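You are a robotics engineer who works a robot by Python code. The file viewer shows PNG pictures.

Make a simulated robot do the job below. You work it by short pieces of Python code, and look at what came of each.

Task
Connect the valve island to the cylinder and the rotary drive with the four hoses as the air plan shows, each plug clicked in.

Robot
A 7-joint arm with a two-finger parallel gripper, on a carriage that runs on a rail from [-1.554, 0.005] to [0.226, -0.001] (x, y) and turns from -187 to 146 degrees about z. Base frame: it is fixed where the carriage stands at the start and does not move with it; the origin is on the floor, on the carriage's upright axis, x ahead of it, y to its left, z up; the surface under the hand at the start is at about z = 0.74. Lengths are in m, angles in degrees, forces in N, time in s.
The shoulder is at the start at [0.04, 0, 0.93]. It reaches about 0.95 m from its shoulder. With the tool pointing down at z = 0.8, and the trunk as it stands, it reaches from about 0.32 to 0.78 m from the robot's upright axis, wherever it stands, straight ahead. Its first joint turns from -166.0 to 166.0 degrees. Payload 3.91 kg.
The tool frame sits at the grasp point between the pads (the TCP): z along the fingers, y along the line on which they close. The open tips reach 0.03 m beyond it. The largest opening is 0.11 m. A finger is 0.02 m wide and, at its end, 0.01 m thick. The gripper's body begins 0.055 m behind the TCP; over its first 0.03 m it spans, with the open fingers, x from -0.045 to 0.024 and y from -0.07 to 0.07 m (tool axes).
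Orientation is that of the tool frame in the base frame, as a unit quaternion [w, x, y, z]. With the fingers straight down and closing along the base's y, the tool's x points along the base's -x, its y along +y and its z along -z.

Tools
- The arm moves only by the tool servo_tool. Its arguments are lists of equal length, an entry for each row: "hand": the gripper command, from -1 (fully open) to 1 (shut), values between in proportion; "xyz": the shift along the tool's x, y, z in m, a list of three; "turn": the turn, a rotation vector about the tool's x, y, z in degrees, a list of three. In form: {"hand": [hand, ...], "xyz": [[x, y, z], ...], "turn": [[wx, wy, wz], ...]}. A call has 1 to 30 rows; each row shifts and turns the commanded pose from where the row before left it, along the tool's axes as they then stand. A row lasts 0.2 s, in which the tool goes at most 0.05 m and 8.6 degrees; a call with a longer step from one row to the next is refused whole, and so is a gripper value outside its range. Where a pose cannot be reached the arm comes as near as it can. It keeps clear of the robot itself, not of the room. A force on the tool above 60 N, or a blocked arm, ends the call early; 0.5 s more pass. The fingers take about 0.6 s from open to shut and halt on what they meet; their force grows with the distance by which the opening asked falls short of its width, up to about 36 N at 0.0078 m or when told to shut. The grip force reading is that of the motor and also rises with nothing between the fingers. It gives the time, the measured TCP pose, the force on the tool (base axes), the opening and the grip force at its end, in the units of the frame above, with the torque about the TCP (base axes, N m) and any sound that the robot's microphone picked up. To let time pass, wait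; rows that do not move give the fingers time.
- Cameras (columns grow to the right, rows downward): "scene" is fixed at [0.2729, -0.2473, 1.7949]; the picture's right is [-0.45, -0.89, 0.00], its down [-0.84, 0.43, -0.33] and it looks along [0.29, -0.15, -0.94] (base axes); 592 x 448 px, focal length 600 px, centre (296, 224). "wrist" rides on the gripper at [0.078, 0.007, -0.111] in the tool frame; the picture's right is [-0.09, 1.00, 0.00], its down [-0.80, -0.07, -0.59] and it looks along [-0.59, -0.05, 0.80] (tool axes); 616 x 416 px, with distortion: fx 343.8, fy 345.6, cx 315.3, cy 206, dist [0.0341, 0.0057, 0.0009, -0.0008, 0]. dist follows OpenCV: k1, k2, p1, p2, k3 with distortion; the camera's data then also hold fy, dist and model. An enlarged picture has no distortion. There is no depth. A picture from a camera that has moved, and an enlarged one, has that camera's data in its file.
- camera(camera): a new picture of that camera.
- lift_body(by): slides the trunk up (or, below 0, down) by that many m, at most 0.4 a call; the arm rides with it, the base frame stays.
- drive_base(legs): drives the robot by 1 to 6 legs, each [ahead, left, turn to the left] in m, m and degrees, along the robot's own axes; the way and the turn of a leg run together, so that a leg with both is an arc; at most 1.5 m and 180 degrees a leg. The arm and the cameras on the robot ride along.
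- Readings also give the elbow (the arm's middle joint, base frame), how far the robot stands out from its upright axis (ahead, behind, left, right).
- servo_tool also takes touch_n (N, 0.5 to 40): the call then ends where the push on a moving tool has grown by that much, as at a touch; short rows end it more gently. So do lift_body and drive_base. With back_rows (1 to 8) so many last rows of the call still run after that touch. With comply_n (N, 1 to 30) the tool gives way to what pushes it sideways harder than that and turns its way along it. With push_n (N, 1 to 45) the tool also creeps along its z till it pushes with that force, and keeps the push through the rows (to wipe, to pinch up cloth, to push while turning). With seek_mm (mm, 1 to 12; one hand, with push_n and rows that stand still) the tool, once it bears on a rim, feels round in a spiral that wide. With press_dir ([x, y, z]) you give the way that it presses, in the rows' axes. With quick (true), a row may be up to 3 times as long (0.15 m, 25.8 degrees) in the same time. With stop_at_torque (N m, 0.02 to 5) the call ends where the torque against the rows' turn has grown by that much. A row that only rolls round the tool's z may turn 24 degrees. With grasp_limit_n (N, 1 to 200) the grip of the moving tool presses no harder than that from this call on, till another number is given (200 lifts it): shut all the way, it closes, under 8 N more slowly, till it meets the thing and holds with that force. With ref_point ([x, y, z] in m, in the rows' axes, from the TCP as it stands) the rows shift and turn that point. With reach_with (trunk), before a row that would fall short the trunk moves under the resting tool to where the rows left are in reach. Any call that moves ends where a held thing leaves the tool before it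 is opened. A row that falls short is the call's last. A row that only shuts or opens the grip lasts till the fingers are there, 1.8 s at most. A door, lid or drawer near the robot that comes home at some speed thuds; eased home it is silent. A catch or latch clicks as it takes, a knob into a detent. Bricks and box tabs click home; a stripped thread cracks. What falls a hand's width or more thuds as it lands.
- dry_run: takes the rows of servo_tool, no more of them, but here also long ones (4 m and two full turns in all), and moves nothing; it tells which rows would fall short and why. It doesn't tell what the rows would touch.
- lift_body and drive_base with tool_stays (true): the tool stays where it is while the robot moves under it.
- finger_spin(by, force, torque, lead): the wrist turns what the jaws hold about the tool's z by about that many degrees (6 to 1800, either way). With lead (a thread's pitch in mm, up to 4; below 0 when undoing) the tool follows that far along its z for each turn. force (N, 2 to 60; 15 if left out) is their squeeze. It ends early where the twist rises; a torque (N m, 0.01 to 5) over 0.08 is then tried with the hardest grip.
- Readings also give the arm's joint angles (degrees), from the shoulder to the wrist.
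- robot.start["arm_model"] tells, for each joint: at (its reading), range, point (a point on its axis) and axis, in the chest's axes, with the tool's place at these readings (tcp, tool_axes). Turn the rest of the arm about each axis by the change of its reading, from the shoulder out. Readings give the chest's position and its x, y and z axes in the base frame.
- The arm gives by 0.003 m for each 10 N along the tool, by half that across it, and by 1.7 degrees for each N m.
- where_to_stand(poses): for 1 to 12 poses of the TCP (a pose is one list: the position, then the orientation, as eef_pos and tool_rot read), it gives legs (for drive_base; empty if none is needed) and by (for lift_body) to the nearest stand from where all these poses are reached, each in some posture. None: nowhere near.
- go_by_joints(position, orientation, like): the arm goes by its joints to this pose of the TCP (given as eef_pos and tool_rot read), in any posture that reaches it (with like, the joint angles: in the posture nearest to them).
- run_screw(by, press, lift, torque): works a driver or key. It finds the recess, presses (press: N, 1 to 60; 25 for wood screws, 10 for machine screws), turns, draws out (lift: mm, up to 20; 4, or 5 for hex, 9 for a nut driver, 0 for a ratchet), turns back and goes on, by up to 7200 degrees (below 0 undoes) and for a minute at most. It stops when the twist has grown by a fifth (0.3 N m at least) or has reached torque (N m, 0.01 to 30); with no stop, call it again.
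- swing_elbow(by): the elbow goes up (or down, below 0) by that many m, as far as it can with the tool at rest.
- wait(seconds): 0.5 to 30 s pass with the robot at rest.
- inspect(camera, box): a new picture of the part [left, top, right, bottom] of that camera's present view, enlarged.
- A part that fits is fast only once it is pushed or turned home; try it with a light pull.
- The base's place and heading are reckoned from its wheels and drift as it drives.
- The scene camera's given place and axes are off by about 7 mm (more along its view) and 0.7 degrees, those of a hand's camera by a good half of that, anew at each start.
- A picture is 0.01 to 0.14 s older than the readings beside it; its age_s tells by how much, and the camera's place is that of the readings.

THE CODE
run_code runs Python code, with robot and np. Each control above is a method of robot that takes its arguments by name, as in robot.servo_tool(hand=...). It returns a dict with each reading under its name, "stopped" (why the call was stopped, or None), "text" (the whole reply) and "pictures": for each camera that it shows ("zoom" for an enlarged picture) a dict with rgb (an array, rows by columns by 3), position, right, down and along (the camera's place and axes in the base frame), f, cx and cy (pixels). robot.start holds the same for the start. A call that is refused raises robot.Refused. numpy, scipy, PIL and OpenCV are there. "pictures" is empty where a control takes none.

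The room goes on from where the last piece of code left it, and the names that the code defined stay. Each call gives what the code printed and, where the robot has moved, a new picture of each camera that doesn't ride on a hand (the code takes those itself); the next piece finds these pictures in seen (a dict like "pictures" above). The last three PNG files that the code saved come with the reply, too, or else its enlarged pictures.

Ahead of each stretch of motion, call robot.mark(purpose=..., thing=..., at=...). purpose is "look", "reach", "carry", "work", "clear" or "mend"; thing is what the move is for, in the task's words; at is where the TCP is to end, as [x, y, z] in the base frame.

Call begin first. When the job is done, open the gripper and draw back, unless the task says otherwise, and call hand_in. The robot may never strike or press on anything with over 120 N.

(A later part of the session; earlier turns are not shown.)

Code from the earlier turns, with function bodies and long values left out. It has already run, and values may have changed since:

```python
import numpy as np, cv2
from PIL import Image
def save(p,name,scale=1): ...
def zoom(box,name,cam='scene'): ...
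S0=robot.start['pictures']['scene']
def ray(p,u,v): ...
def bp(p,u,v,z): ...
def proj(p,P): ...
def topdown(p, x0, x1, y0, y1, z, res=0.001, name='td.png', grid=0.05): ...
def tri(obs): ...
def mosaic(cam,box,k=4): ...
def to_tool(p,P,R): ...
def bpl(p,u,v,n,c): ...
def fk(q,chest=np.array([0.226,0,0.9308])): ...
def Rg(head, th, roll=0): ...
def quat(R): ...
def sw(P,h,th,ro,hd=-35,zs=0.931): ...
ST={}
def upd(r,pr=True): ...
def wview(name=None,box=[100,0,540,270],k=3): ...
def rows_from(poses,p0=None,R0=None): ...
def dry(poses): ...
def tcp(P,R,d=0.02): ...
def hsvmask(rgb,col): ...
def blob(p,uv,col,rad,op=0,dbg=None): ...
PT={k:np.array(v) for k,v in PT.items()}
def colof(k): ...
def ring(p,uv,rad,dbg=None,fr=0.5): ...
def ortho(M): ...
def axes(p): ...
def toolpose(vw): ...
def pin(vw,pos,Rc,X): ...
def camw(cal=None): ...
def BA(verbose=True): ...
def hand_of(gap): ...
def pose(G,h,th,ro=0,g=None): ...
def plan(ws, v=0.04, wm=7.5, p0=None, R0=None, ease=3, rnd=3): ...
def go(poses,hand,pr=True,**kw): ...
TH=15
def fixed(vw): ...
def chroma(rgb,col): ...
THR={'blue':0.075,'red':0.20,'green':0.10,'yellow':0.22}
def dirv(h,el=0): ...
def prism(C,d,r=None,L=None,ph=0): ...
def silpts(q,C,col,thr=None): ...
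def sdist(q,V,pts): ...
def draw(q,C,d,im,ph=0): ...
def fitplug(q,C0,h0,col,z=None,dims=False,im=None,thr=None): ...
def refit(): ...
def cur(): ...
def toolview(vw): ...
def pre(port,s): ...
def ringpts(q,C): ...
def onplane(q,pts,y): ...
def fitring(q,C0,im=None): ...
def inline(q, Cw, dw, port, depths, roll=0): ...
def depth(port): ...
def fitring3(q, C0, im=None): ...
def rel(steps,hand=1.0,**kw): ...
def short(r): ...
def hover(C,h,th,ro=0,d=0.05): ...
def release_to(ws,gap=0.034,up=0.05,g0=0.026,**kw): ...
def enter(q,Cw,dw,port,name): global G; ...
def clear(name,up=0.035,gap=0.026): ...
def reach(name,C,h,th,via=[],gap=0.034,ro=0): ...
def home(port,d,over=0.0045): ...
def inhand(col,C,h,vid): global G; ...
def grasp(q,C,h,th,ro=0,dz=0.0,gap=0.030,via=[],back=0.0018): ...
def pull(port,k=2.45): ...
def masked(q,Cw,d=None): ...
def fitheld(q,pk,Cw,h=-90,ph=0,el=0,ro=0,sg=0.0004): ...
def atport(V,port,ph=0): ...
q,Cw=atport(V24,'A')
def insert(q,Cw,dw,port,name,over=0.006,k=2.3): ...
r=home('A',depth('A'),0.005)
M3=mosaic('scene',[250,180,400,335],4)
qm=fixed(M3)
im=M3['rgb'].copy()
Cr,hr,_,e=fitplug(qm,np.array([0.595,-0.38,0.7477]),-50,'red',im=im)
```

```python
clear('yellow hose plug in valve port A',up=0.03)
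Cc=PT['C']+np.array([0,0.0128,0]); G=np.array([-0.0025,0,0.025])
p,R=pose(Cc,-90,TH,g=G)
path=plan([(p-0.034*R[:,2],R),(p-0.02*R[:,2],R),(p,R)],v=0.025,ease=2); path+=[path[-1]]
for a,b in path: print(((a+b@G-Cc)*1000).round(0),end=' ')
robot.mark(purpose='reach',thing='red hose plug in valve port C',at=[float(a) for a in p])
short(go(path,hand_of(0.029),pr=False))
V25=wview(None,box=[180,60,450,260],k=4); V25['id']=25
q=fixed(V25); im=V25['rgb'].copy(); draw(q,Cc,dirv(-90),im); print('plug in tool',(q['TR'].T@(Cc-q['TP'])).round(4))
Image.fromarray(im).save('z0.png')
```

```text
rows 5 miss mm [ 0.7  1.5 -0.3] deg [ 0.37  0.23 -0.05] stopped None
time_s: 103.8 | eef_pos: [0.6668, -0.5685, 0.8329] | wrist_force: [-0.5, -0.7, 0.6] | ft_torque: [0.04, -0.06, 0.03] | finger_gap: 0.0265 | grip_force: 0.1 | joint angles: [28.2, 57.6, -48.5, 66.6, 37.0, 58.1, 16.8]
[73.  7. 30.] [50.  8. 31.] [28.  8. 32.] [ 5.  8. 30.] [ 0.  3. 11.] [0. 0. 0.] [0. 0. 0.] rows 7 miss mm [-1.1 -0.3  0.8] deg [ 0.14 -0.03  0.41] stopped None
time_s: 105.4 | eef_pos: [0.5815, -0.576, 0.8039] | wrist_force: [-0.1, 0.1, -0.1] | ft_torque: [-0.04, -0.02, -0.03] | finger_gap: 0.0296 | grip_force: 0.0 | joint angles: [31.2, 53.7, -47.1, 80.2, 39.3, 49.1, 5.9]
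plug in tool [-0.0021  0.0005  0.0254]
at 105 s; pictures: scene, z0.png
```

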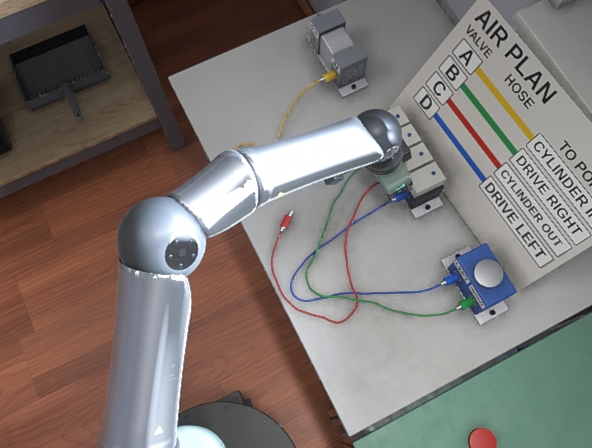

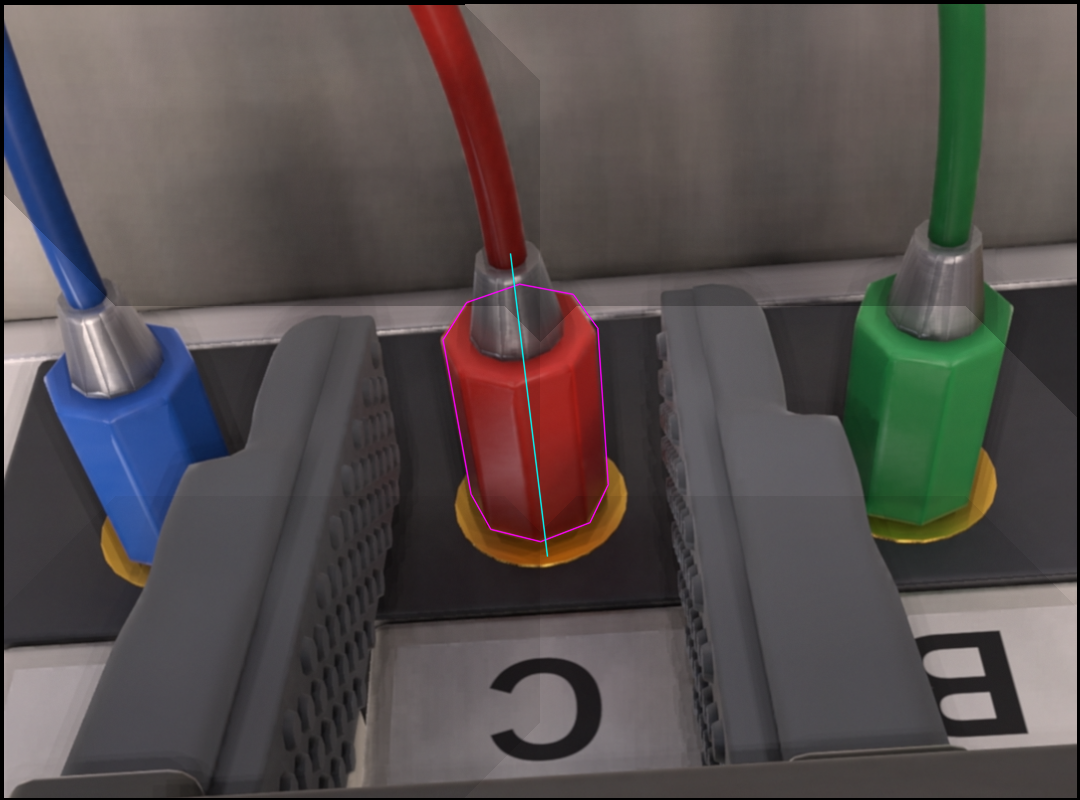

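```python
robot.mark(purpose='work',thing='red hose plug in valve port C',at=[float(a) for a in ST['p']+[0,-0.001,0]])
rel([[0.0004,0,0],[0,0,0]],hand=[hand_of(0.021),1.0])
Za=zoom([255,110,375,250],'z0.png',cam='wrist')
r=rel([[0,-0.002,0]]*3+[[0,0,0]],touch_n=16)
Zb=zoom([255,110,375,250],'z1.png',cam='wrist')
pull('C',2.5)
Zb=zoom([255,110,375,250],'z2.png',cam='wrist')
```

```text
time_s: 106.4 | eef_pos: [0.5833, -0.577, 0.8026] | wrist_force: [-0.3, -0.6, 0.2] | ft_torque: [0.0, 0.0, -0.03] | finger_gap: 0.0146 | grip_force: 36.0 | joint angles: [31.2, 53.8, -47.2, 80.0, 39.3, 49.3, 6.4]
time_s: 107.6 | eef_pos: [0.582, -0.5781, 0.804] | wrist_force: [-1.4, 10.2, 2.7] | ft_torque: [0.22, 0.05, -0.04] | finger_gap: 0.0146 | grip_force: 36.0 | joint angles: [31.8, 54.2, -47.1, 78.9, 39.2, 50.3, 6.6]
time_s: 108.4 | eef_pos: [0.5818, -0.5777, 0.8037] | wrist_force: [1.8, -5.7, 0.1] | mean force: [1.29, -5.2, 0.01] | ft_torque: [-0.05, -0.04, 0.01] | finger_gap: 0.0146 | grip_force: 35.8 | joint angles: [31.2, 53.7, -47.1, 80.0, 39.3, 48.9, 6.3]
dx, depth, dz [-0.4 14.7  0.3]
at 108 s; pictures: scene, z0.png, z1.png, z2.png
```

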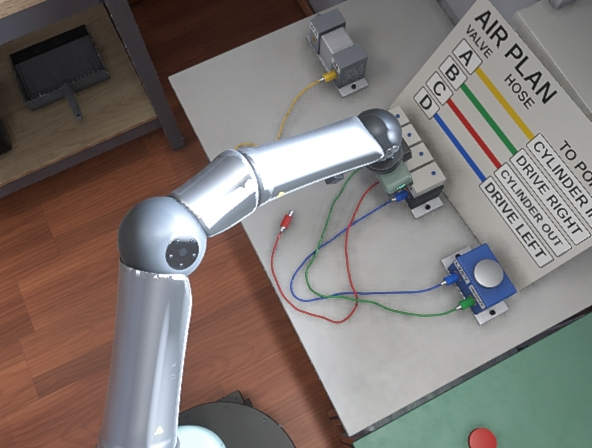

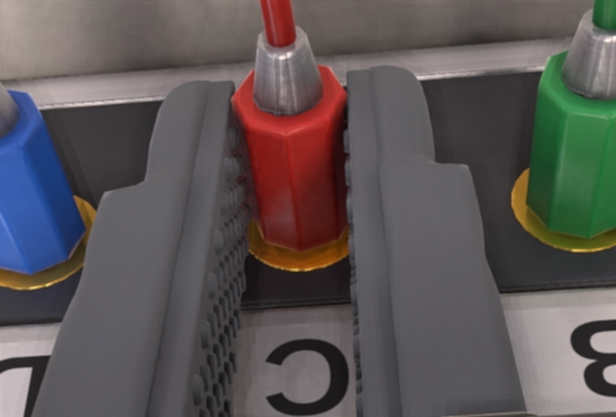

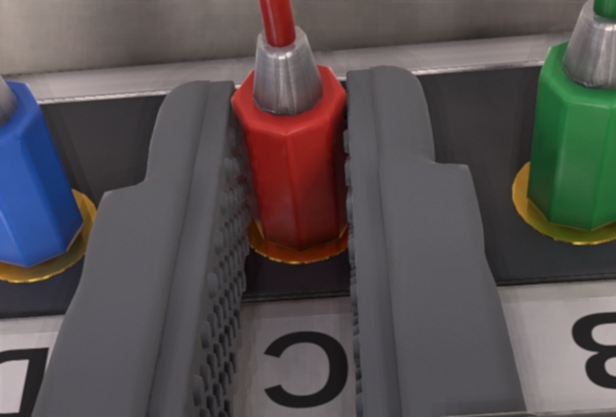

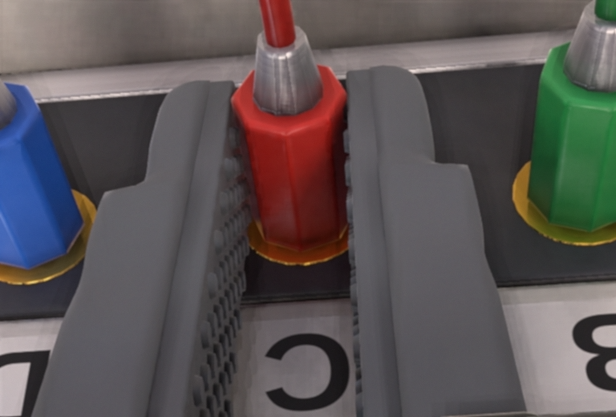

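```python
clear('red hose plug in valve port C')
TH2=27; RO2=31; G2=np.array([-0.0005,0,0.0276])
p,R=pose(Cr,hr,TH2,g=G2); hv=(p-0.05*R[:,2],R)
path=plan([pose([0.59,-0.50,0.835],-78,19),hv],wm=8,v=0.035); t=dry(path); print(t)
print('grasp',dry([hv,(p,R)])); print('OUT',dry([hv,pose(PT['OUT']+[0,0.04,0],-90,TH2,RO2,g=G2),pose(PT['OUT']+[0,0.004,0],-90,TH2,RO2,g=G2)]))
assert 'every row' in t
robot.mark(purpose='reach',thing='second red hose plug',at=[float(a) for a in p])
short(go(path,np.linspace(hand_of(0.026),hand_of(0.034),len(path)),pr=False))
V26=wview(None,box=[100,0,540,270],k=3); V26['id']=26
q=fixed(V26); im=V26['rgb'].copy(); THR['red']=0.11; C,h,_,e=fitplug(q,Cr,hr,'red',im=im); print(C.round(4),h,e)
Image.fromarray(im).save('z0.png')
```

```text
rows 5 miss mm [-0.   2.3  0.8] deg [-0.01 -0.09  0.05] stopped None
time_s: 109.9 | eef_pos: [0.5822, -0.5682, 0.8379] | wrist_force: [-0.7, -0.2, -0.5] | ft_torque: [-0.01, -0.05, -0.01] | finger_gap: 0.0255 | grip_force: 0.1 | joint angles: [29.5, 50.4, -48.8, 80.9, 37.2, 51.3, 7.4]
every row is in reach
grasp every row is in reach
OUT every row is in reach
rows 9 miss mm [ 0.4 -0.2 -0.3] deg [0.36 0.3  0.02] stopped None
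time_s: 112.2 | eef_pos: [0.5797, -0.3531, 0.8163] | wrist_force: [0.2, -0.6, -0.5] | ft_torque: [0.02, 0.02, 0.01] | finger_gap: 0.0335 | grip_force: 0.1 | joint angles: [25.5, 19.5, -24.6, 129.0, 41.5, 8.6, -34.8]
[ 0.6013 -0.3807  0.7477] -52.51214303099304 2.471278641815354
at 112 s; pictures: scene, z0.png
```

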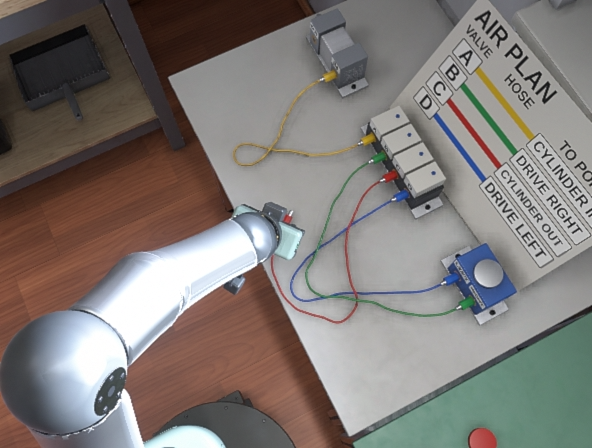

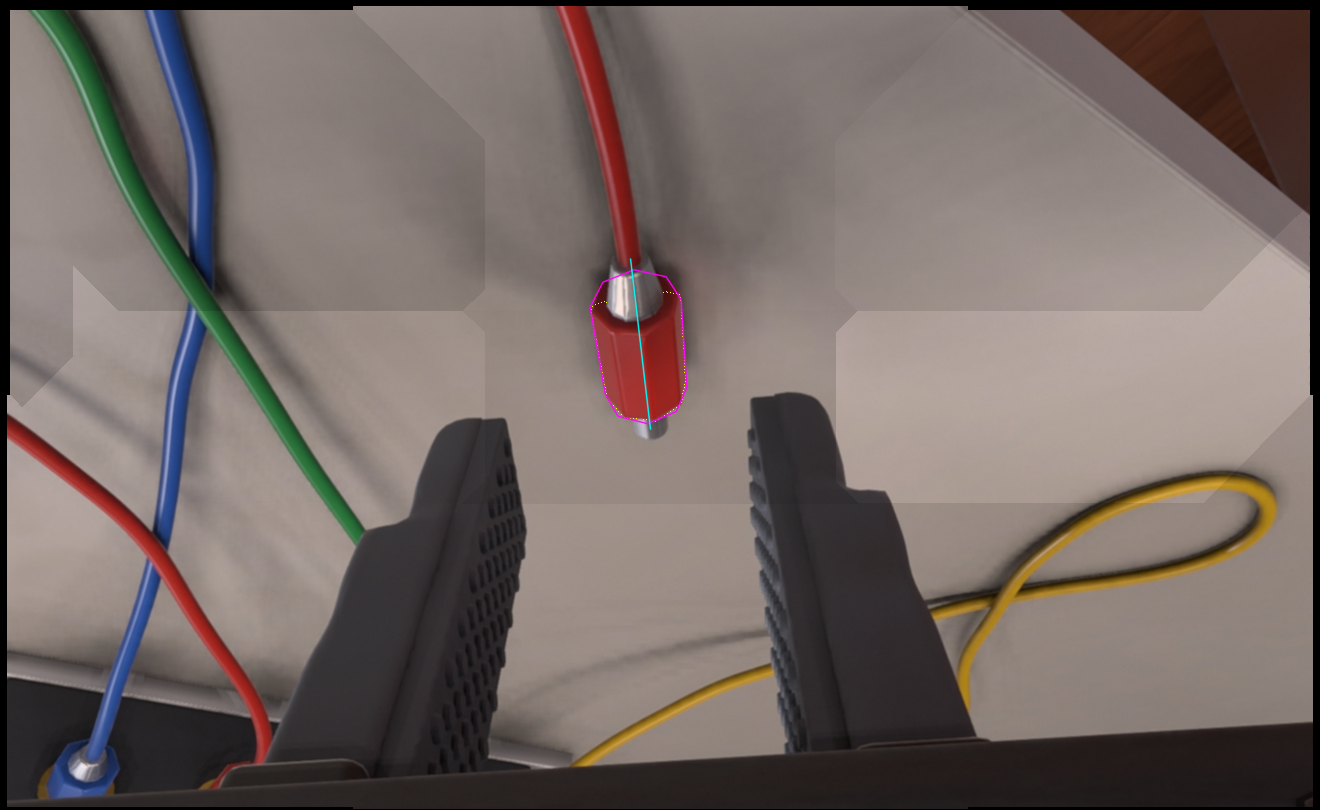

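```python
ST['p'],ST['R']=q['TP'],q['TR']
p,R=pose(C,h,TH2,g=G2); print('lowest corner mm',1000*((p+R@[0.0095,0,0.03])[2]-(C[2]-0.008)))
path=plan([(p-0.02*R[:,2],R),(p,R)],v=0.018,ease=2); n=len(path); path+=[(p,R)]*3
short(go(path,[hand_of(0.030)]*(n+1)+[hand_of(0.021),1.0],pr=False))
V=wview(None,box=[230,100,410,260],k=4); V['id']=27; V27=V
q=fixed(V); ST['p'],ST['R']=q['TP'],q['TR']; im=V['rgb'].copy()
g0=q['TR'].T@(C-q['TP']); THR['red']=0.14
C2,h2,_,e=fitplug(q,C,h,'red',im=im); g=q['TR'].T@(C2-q['TP']); print('in hand',g.round(4),'from hover',g0.round(4),round(h2-h,1),round(e,1))
Image.fromarray(im).resize((1080,960)).save('z0.png')
```

```text
lowest corner mm 1.3216793445525177
rows 7 miss mm [ 1.2 -1.4  1. ] deg [ 0.09 -0.13  0.05] stopped None
time_s: 114.2 | eef_pos: [0.5946, -0.3718, 0.7731] | wrist_force: [0.0, 0.2, 0.4] | mean force: [-0.02, -0.13, 0.15] | ft_torque: [0.01, 0.04, -0.01] | finger_gap: 0.0146 | grip_force: 36.6 | joint angles: [40.3, 26.1, -8.3, 126.0, 46.4, 1.7, -40.4]
in hand [ 0.0019 -0.      0.0281] from hover [0.0022 0.     0.0279] 0.1 7.5
at 114 s; pictures: scene, z0.png
```

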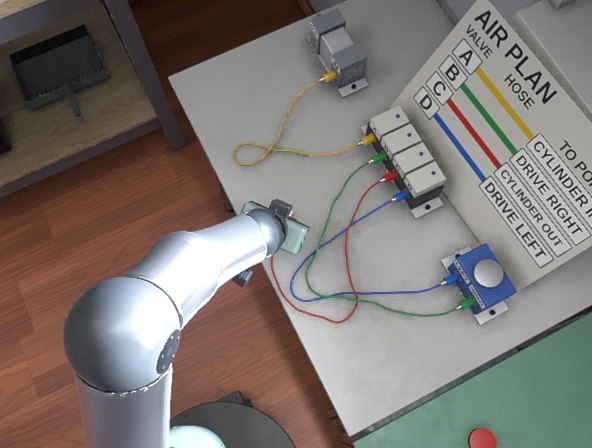

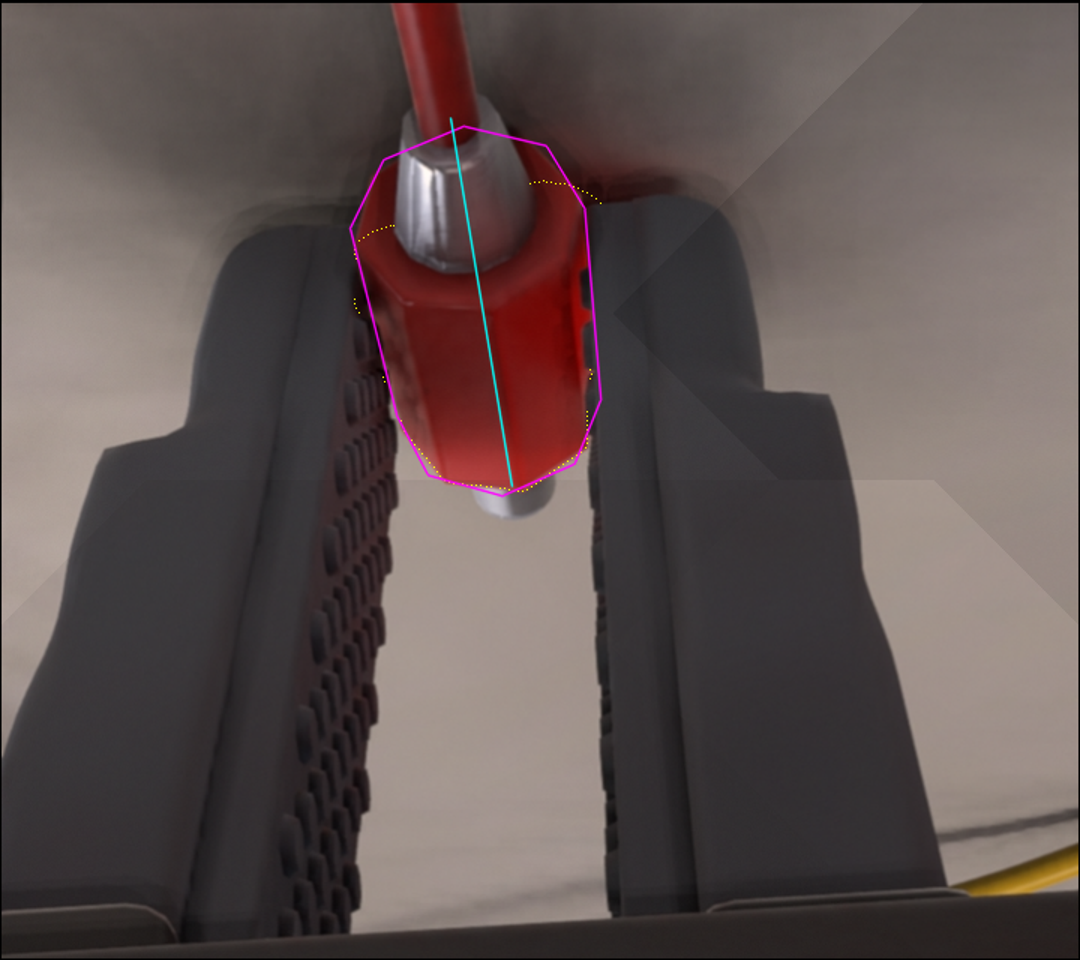

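```python
G=np.array([0.002,0,0.028])
F=pre('OUT',0.012)
ws=[pose(C+[0.012,0,0.055],h,TH2,g=G),pose([0.76,-0.40,0.815],-58,TH2,10,g=G),pose([0.895,-0.46,0.81],-82,TH2,27,g=G),pose(F+[0,0.03,0.004],-90,TH2,RO2,g=G),pose(F,-90,TH2,RO2,g=G)]
path=plan(ws,v=0.028,wm=7); path+=[path[-1]]; t=dry(path); print(len(path),t)
assert 'every row' in t
robot.mark(purpose='carry',thing='red hose plug to cylinder port OUT',at=[float(a) for a in ws[-1][0]])
short(go(path,1.0,pr=False,touch_n=None) if False else go(path,1.0,pr=False))
V28=wview('w0.png',box=[180,60,450,260],k=4); V28['id']=28
```

```text
19 every row is in reach
rows 19 miss mm [0.4 1.5 0.1] deg [-0.21  0.03  0.21] stopped None
time_s: 118.4 | eef_pos: [0.8947, -0.5487, 0.8019] | wrist_force: [-0.2, -0.3, -0.1] | ft_torque: [0.0, 0.0, -0.01] | finger_gap: 0.0146 | grip_force: 36.1 | joint angles: [24.4, 68.8, -41.7, 50.6, 55.5, 33.3, 30.6]
at 118 s; pictures: scene, w0.png
```

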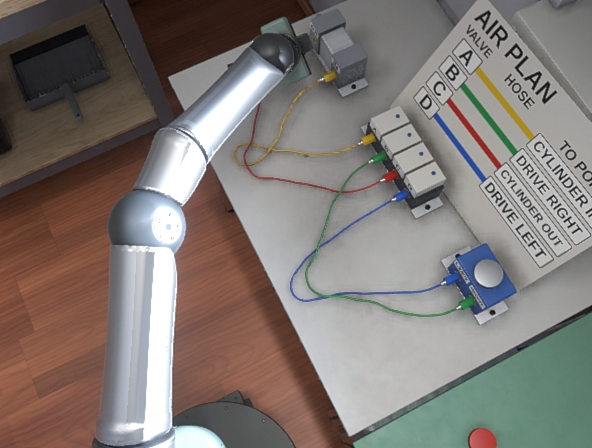

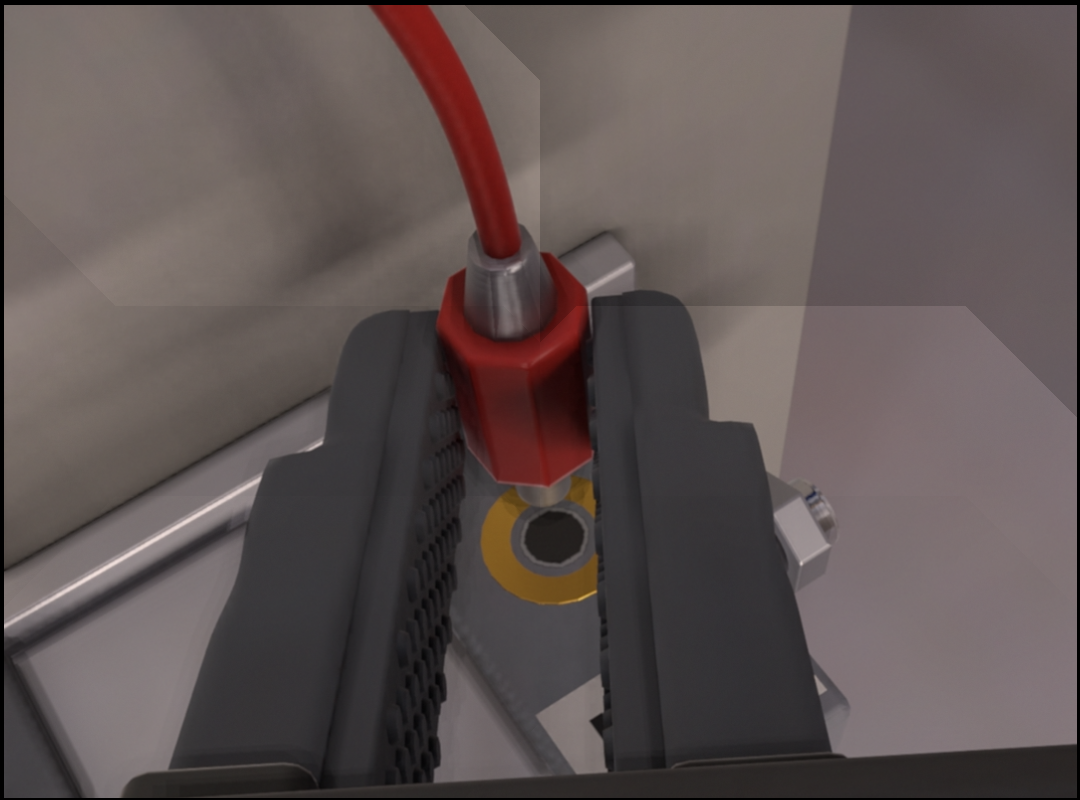

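```python
q,Cw=atport(V28,'OUT',ph=31-13)
im=V28['rgb'].copy(); draw(q,Cw,dirv(-90),im,ph=18)
t=np.linspace(0,2*np.pi,40); uv=proj(q,Cw+[0,-0.0233,0]+0.0035*np.c_[np.cos(t),0*t,np.sin(t)]); cv2.polylines(im,[np.round(uv*16).astype(np.int32)],True,(0,255,0),1,cv2.LINE_AA,4)
Image.fromarray(im[200:760,300:800]).resize((1000,1120),Image.LANCZOS).save('z0.png')
Z=zoom([250,10,360,100],'z2.png')
```

```text
OUT [ 0.908  -0.598   0.7799] [ 0.9079 -0.5975  0.7801] [0.00999 0.006  ] 0.73
port [ 0.9078 -0.5981  0.7798] seen [ 0.9079 -0.5981  0.7798] [ 0.9077 -0.5974  0.7801]
plug [ 0.907  -0.5596  0.7795]
at 118 s; pictures: z1.png, z0.png, z2.png
```

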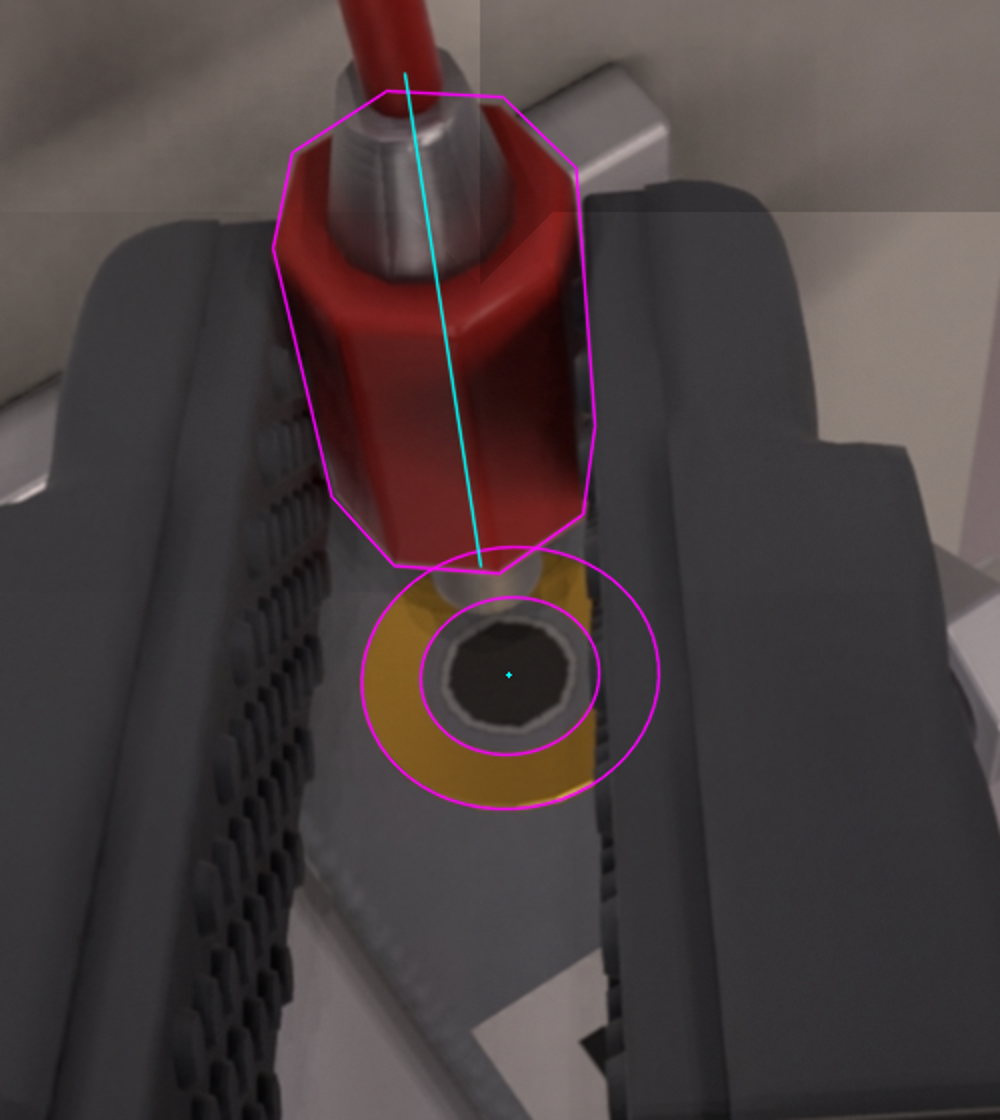

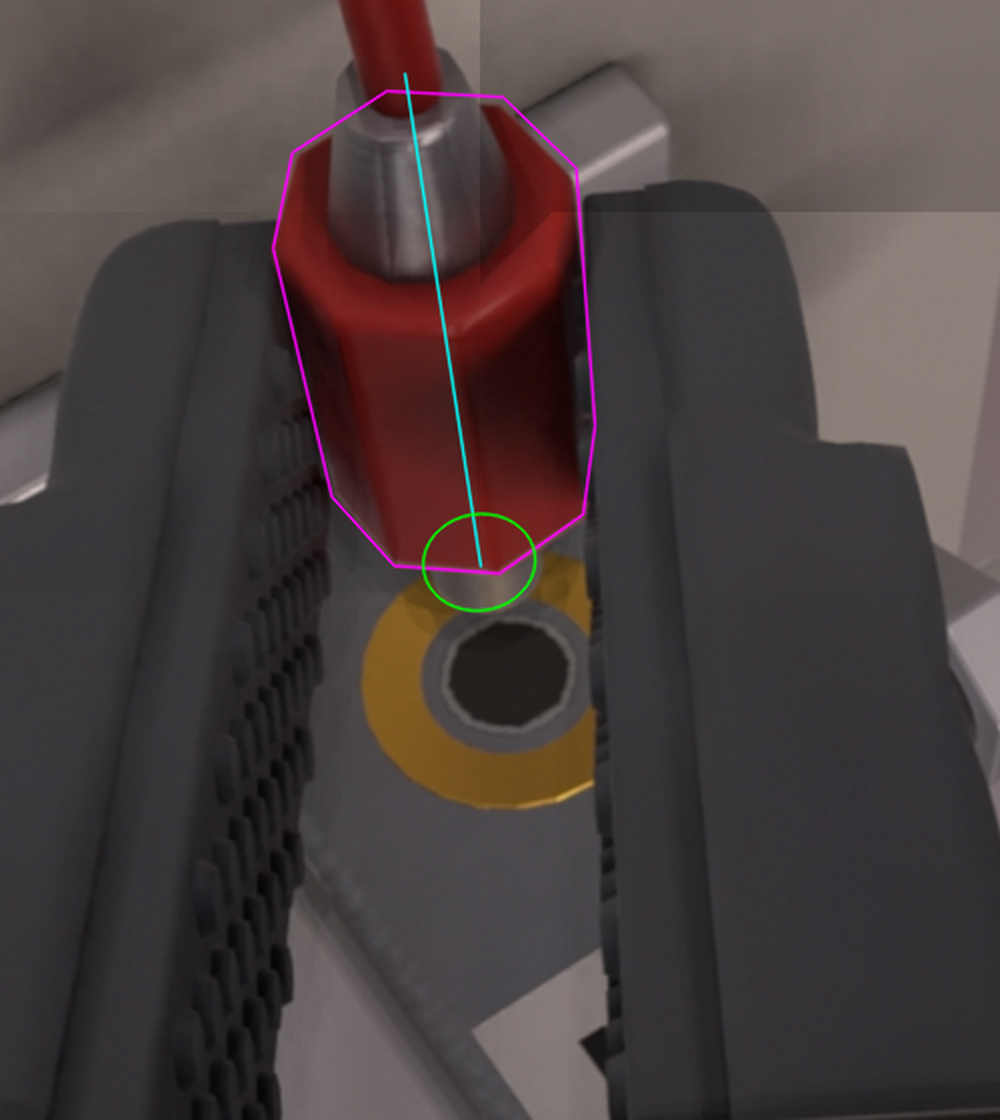

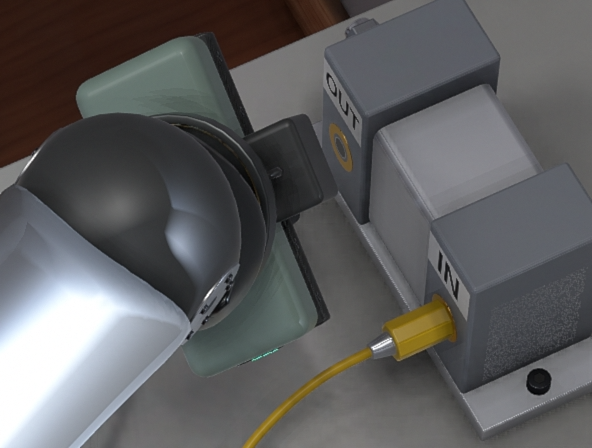

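```python
Z=insert(q,Cw+[0.0002,0,0.0002],dirv(-89.5,0.3),'OUT','red hose plug into cylinder port OUT',over=0.007,k=2.1)
```

```text
rows 5 miss mm [0.  3.5 0.9] deg [-0.28  0.2  -0.1 ] stopped stopped in row 5: the force on the tool changed by as much as was asked; the commanded pose now lies on the row's line, as far along as the tool got
time_s: 120.0 | eef_pos: [0.8944, -0.5643, 0.8027] | wrist_force: [-0.3, 0.2, -0.4] | ft_torque: [-0.02, 0.02, -0.05] | finger_gap: 0.0146 | grip_force: 35.7 | joint angles: [26.4, 71.1, -42.8, 45.4, 54.5, 35.5, 33.6] | stopped in row 5: the force on the tool changed by as much as was asked; the commanded pose now lies on the row's line, as far along as the tool got
dx, depth, dz [0.3 1.9 0.5]
at 120 s; pictures: scene, z0.png
```

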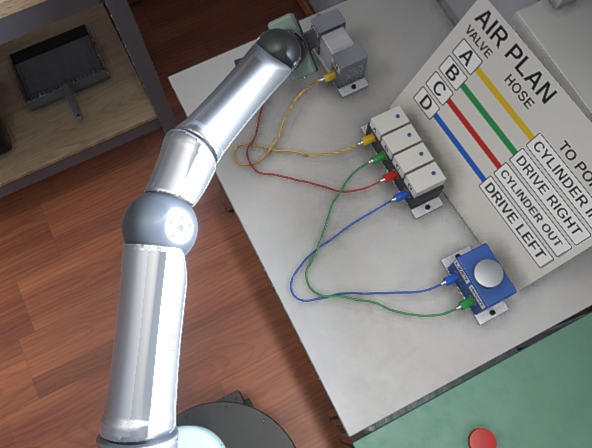

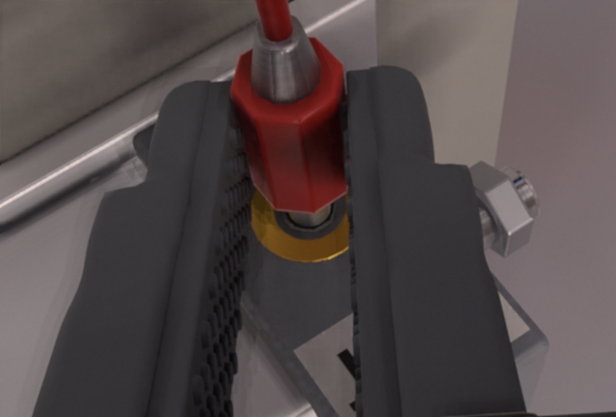

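```python
V29=wview(None,box=[230,100,410,260],k=4); V29['id']=29; q=fixed(V29); Cw=q['TP']+q['TR']@G
C,C3,rr,inl=fitring3(masked(q,Cw),PT['OUT']); print('ring',C.round(4),rr.round(4),'plug',Cw.round(4))
off=C-Cw; off[1]=0; print(off*1000); assert np.linalg.norm(off)<0.0015
d=depth('OUT'); L=0.013-d[1]/1000+0.006; n=7
r=rel([[off[0]*0.7,-L/n,off[2]*0.7]]+[[0,-L/n,0]]*(n-1)+[[0,0,0]],touch_n=16); print(depth('OUT'))
Z=zoom([255,110,375,250],'z0.png',cam='wrist')
```

```text
ring [ 0.9078 -0.5981  0.7806] [0.01   0.0058] plug [ 0.9081 -0.5751  0.7803]
[-0.27356707  0.          0.31986869]
time_s: 122.3 | eef_pos: [0.8935, -0.5752, 0.8025] | wrist_force: [0.7, 1.3, 2.0] | ft_torque: [-0.05, 0.0, -0.01] | finger_gap: 0.0145 | grip_force: 36.3 | joint angles: [29.0, 73.3, -43.3, 39.7, 53.7, 38.6, 35.9] | heard: snap | stopped in row 8: the force on the tool changed by as much as was asked; the commanded pose now lies on the row's line, as far along as the tool got
[-1.3 12.9  0.4]
at 122 s; pictures: scene, z0.png
```

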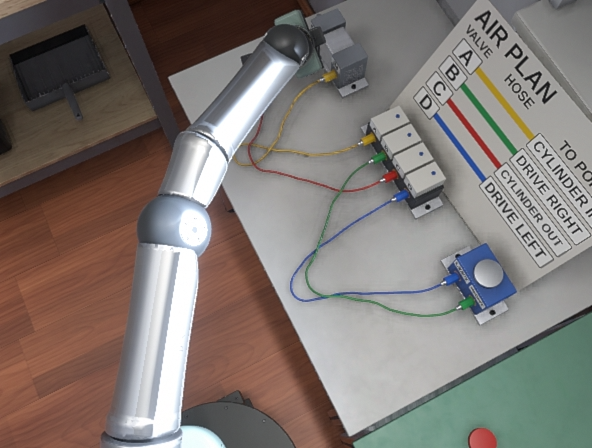

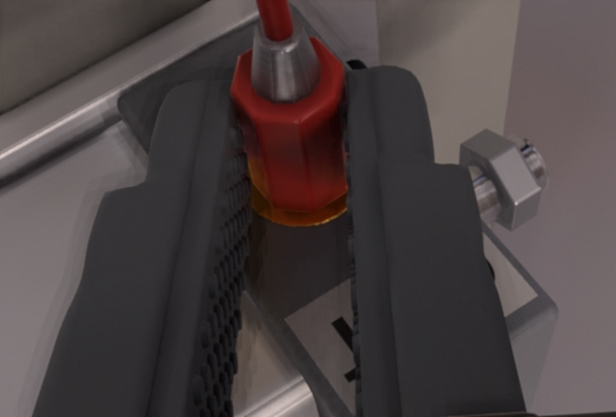

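```python
r=pull('OUT',2.0)
Z=zoom([255,110,375,250],'z0.png',cam='wrist')
```

```text
time_s: 123.2 | eef_pos: [0.8935, -0.575, 0.8023] | wrist_force: [1.6, -4.9, 2.6] | mean force: [2.0, -4.92, 1.7] | ft_torque: [-0.17, -0.08, 0.01] | finger_gap: 0.0145 | grip_force: 36.3 | joint angles: [28.6, 73.0, -43.2, 40.4, 53.8, 37.9, 35.6]
dx, depth, dz [-0.7 12.8  0.5]
at 123 s; pictures: scene, z0.png
```

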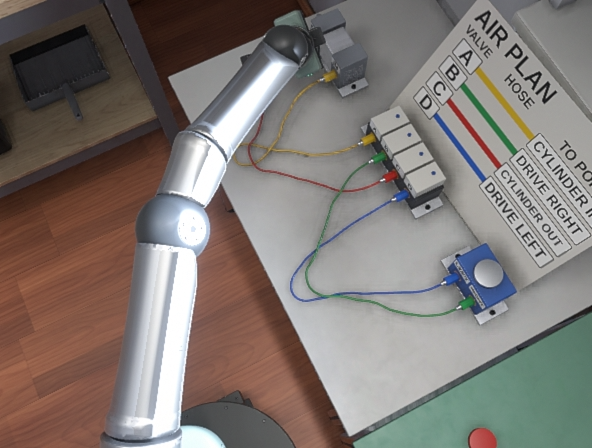

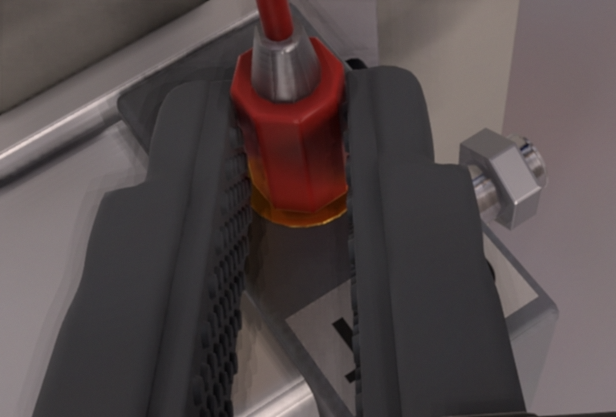

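```python
ST['p'],ST['R']=cur(); p,R=ST['p'],ST['R']
p1=p+np.array([0,-0.002,0]); end=np.array([0.80,-0.39,0.93])
path=[(p1,R),(p1,R)]+plan([(p1-0.07*R[:,2],R),(end,R)],p0=p1,R0=R,v=0.035,ease=3); n=len(path)
print(dry(path))
robot.mark(purpose='clear',thing='red hose plug in cylinder port OUT',at=[float(a) for a in end])
short(go(path,[hand_of(0.027)]*6+list(np.linspace(hand_of(0.04),-1,n-6)),pr=False))
Z=zoom([290,20,375,100],'z0.png'); Z=zoom([350,115,440,215],'z1.png'); Z=zoom([430,255,505,320],'z2.png')
```

```text
every row is in reach
rows 12 miss mm [1.  1.  1.8] deg [ 0.68  0.2  -0.28] stopped None
time_s: 126.1 | eef_pos: [0.801, -0.389, 0.9318] | wrist_force: [-0.3, 0.3, 0.6] | ft_torque: [-0.04, 0.0, -0.04] | finger_gap: 0.1096 | grip_force: 0.1 | joint angles: [-1.0, 36.1, -49.5, 94.9, 48.4, 25.8, 27.3]
at 126 s; pictures: scene, z0.png, z1.png, z2.png
```

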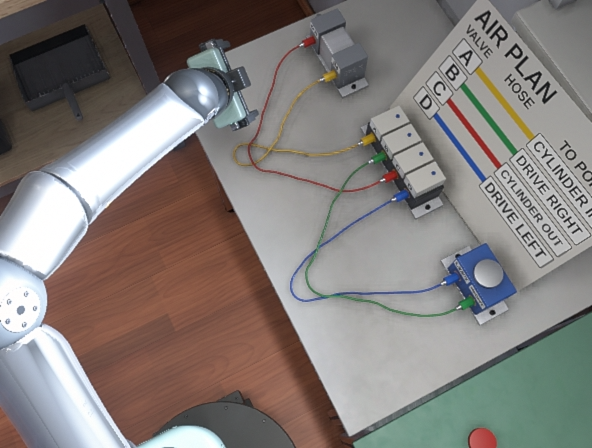

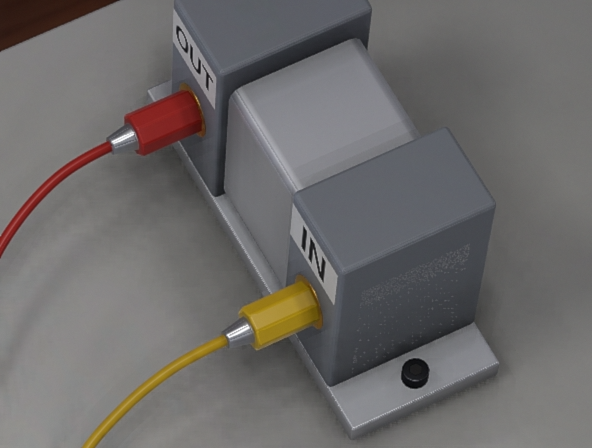

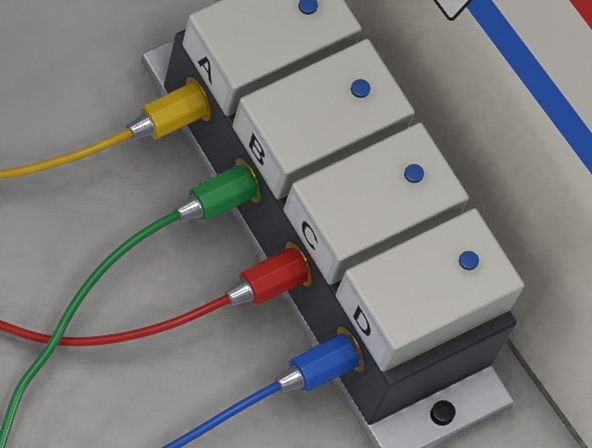

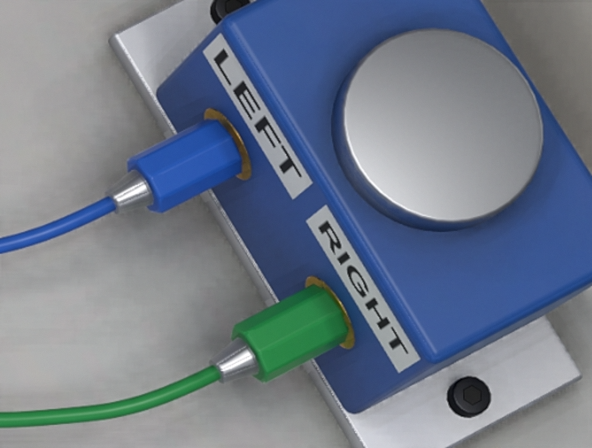

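```python
qm=fixed(S0); tiles=[]
for k in ['A','B','C','D','IN','OUT','LEFT','RIGHT']:
    u,v=proj(qm,PT[k]+[0,0.01,0])[0]; u=int(u); v=int(v)
    z=robot.inspect(camera='scene',box=[max(0,u-40),max(0,v-30),max(0,u-40)+80,max(0,v-30)+60])['pictures']['zoom']; qz=fixed(z)
    xs=PT[k][0]+np.linspace(0.016,-0.016,256); ys=PT[k][1]+np.linspace(0.038,-0.01,384); X,Y=np.meshgrid(xs,ys,indexing='ij')
    uv=proj(qz,np.c_[X.ravel(),Y.ravel(),np.full(X.size,PT[k][2])]).astype(np.float32)
    im=cv2.remap(z['rgb'],uv[:,0].reshape(X.shape),uv[:,1].reshape(X.shape),cv2.INTER_CUBIC)
    for yy in (0.0,0.024): c=int((0.038-yy)/0.048*383); cv2.line(im,(c,0),(c,40),(255,0,255),1); cv2.line(im,(c,216),(c,255),(255,0,255),1)
    cv2.putText(im,k,(5,20),0,0.6,(255,255,255),2); tiles.append(im)
Image.fromarray(np.hstack([np.vstack(tiles[:4]),np.vstack(tiles[4:])])).save('z0.png')
Z=zoom([405,0,592,280],'z1.png')
```

```text
at 126 s; pictures: z0.png, z1.png
```

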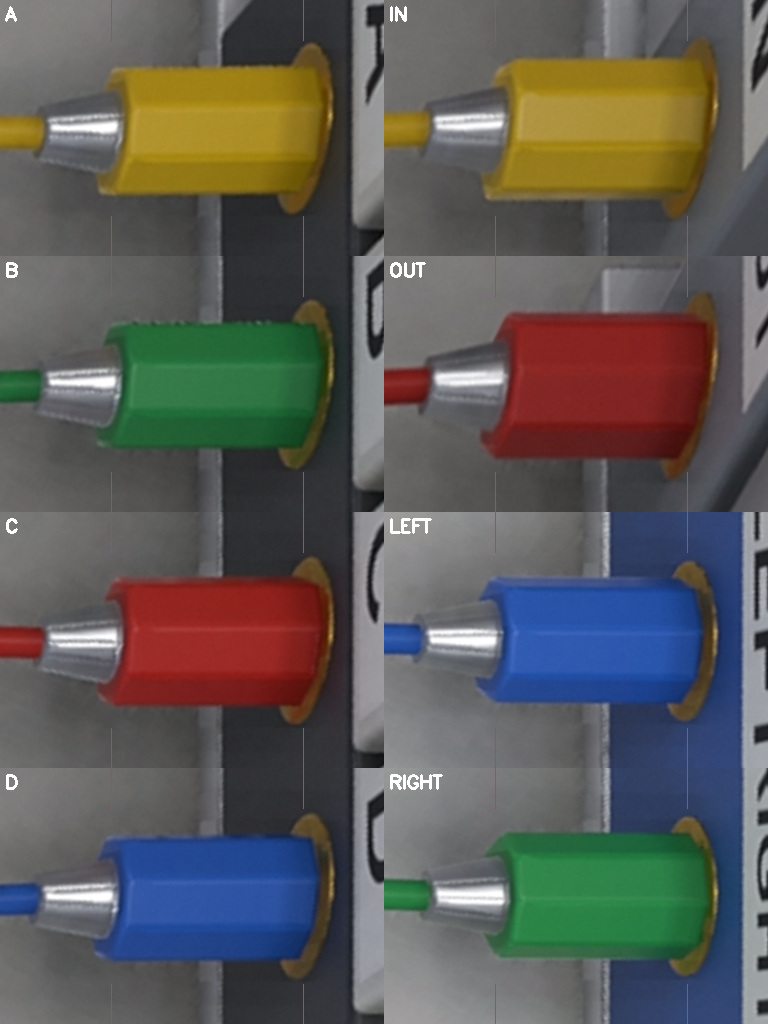

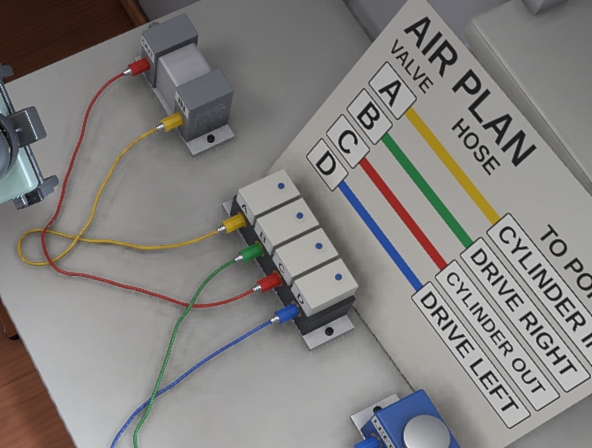

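```python
ST['p'],ST['R']=cur()
Cc=PT['LEFT']+np.array([0,0.0128,0]); G=np.array([-0.003,0,0.025])
p,R=pose(Cc,-90,TH,g=G)
path=plan([(p-0.10*R[:,2],R),(p-0.04*R[:,2],R),(p,R)],v=0.04,ease=4); path+=[path[-1]]; n=len(path)
for a,b in path[-8:]: print(((a+b@G-Cc)*1000).round(0),end=' ')
t=dry(path); print(t); assert 'every row' in t
robot.mark(purpose='reach',thing='blue hose plug in drive port LEFT',at=[float(a) for a in p])
short(go(path,list(np.linspace(-0.9,hand_of(0.031),n-8))+[hand_of(0.031)]*8,pr=False))
V30=wview(None,box=[180,60,450,260],k=4); V30['id']=30
q=fixed(V30); im=V30['rgb'].copy(); draw(q,Cc,dirv(-90),im); print('plug in tool',(q['TR'].T@(Cc-q['TP'])).round(4))
Image.fromarray(im).save('z0.png')
```

```text
[ 90.  56. 100.] [53. 43. 93.] [18. 28. 83.] [ 0. 15. 56.] [ 0.  8. 28.] [0. 3. 9.] [0. 0. 0.] [0. 0. 0.] every row is in reach
rows 18 miss mm [ 1.4 -3.   0.3] deg [ 0.05 -0.14  0.18] stopped None
time_s: 130.0 | eef_pos: [0.3692, -0.5779, 0.8029] | wrist_force: [-0.2, 0.7, 0.0] | ft_torque: [0.03, 0.0, 0.01] | finger_gap: 0.0306 | grip_force: 0.1 | joint angles: [48.1, 42.4, -43.2, 99.0, 41.9, 39.0, -20.7]
plug in tool [-0.0008 -0.0009  0.0246]
at 130 s; pictures: scene, z0.png
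```

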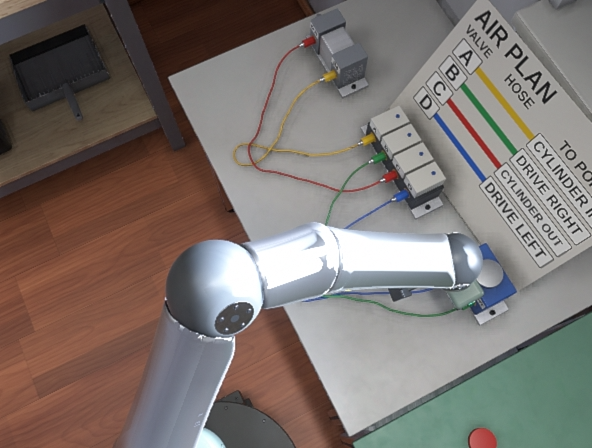

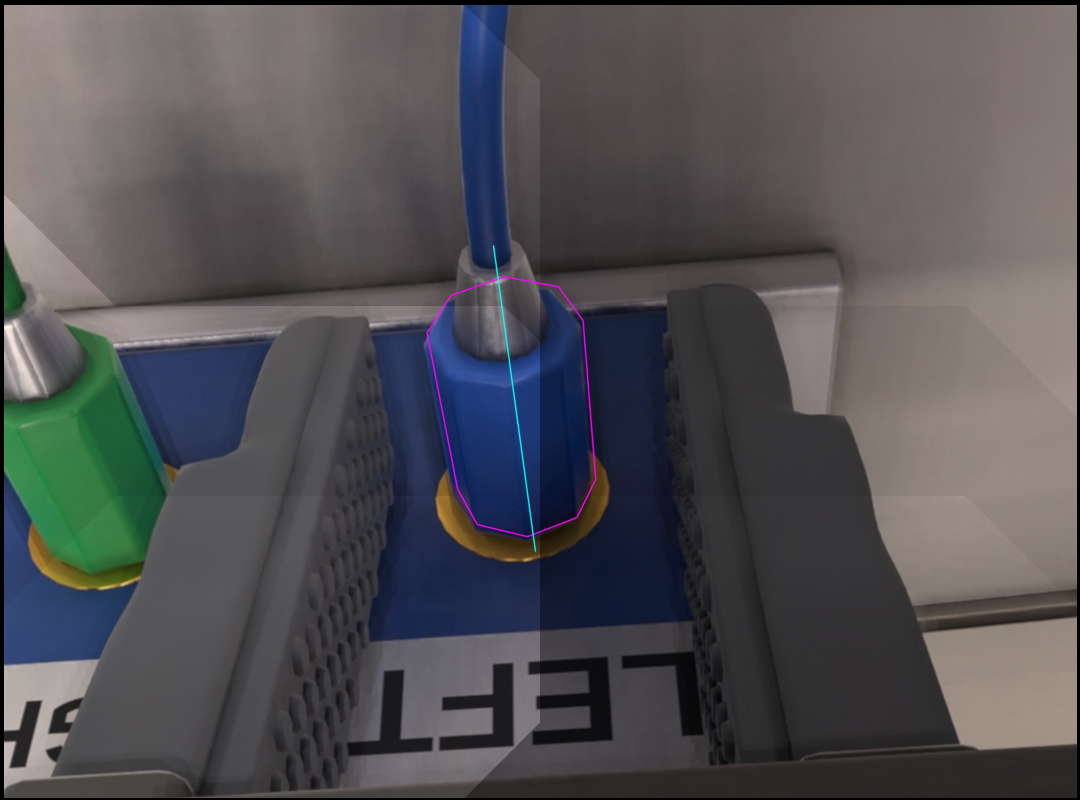

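```python
robot.mark(purpose='work',thing='blue hose plug in drive port LEFT',at=[float(a) for a in ST['p']+[-0.0012,0,0]])
rel([[-0.0012,0.001,0],[0,0,0]],hand=[hand_of(0.021),1.0])
Za=zoom([255,110,375,250],'z0.png',cam='wrist')
r=rel([[0,-0.002,0]]*3+[[0,0,0]],touch_n=18)
Zb=zoom([255,110,375,250],'z1.png',cam='wrist')
pull('LEFT',2.9)
Zb=zoom([255,110,375,250],'z2.png',cam='wrist')
```

```text
time_s: 130.7 | eef_pos: [0.3675, -0.5754, 0.8022] | wrist_force: [-0.5, 0.0, 1.0] | ft_torque: [-0.02, -0.02, 0.0] | finger_gap: 0.0147 | grip_force: 35.7 | joint angles: [48.0, 42.2, -43.2, 99.5, 42.0, 38.4, -20.9]
time_s: 131.7 | eef_pos: [0.3678, -0.5775, 0.8017] | wrist_force: [-1.2, 14.3, 2.8] | ft_torque: [0.15, 0.0, -0.03] | finger_gap: 0.0147 | grip_force: 36.3 | joint angles: [47.6, 43.3, -44.4, 98.6, 42.9, 40.0, -21.4]
time_s: 132.6 | eef_pos: [0.3678, -0.5772, 0.8014] | wrist_force: [-0.3, -1.8, -0.3] | mean force: [-0.47, -2.19, 0.27] | ft_torque: [-0.03, -0.03, 0.0] | finger_gap: 0.0147 | grip_force: 35.8 | joint angles: [47.4, 42.7, -44.2, 99.4, 43.2, 38.7, -21.8]
dx, depth, dz [-0.4 13.8 -0.5]
at 133 s; pictures: scene, z0.png, z1.png, z2.png
```

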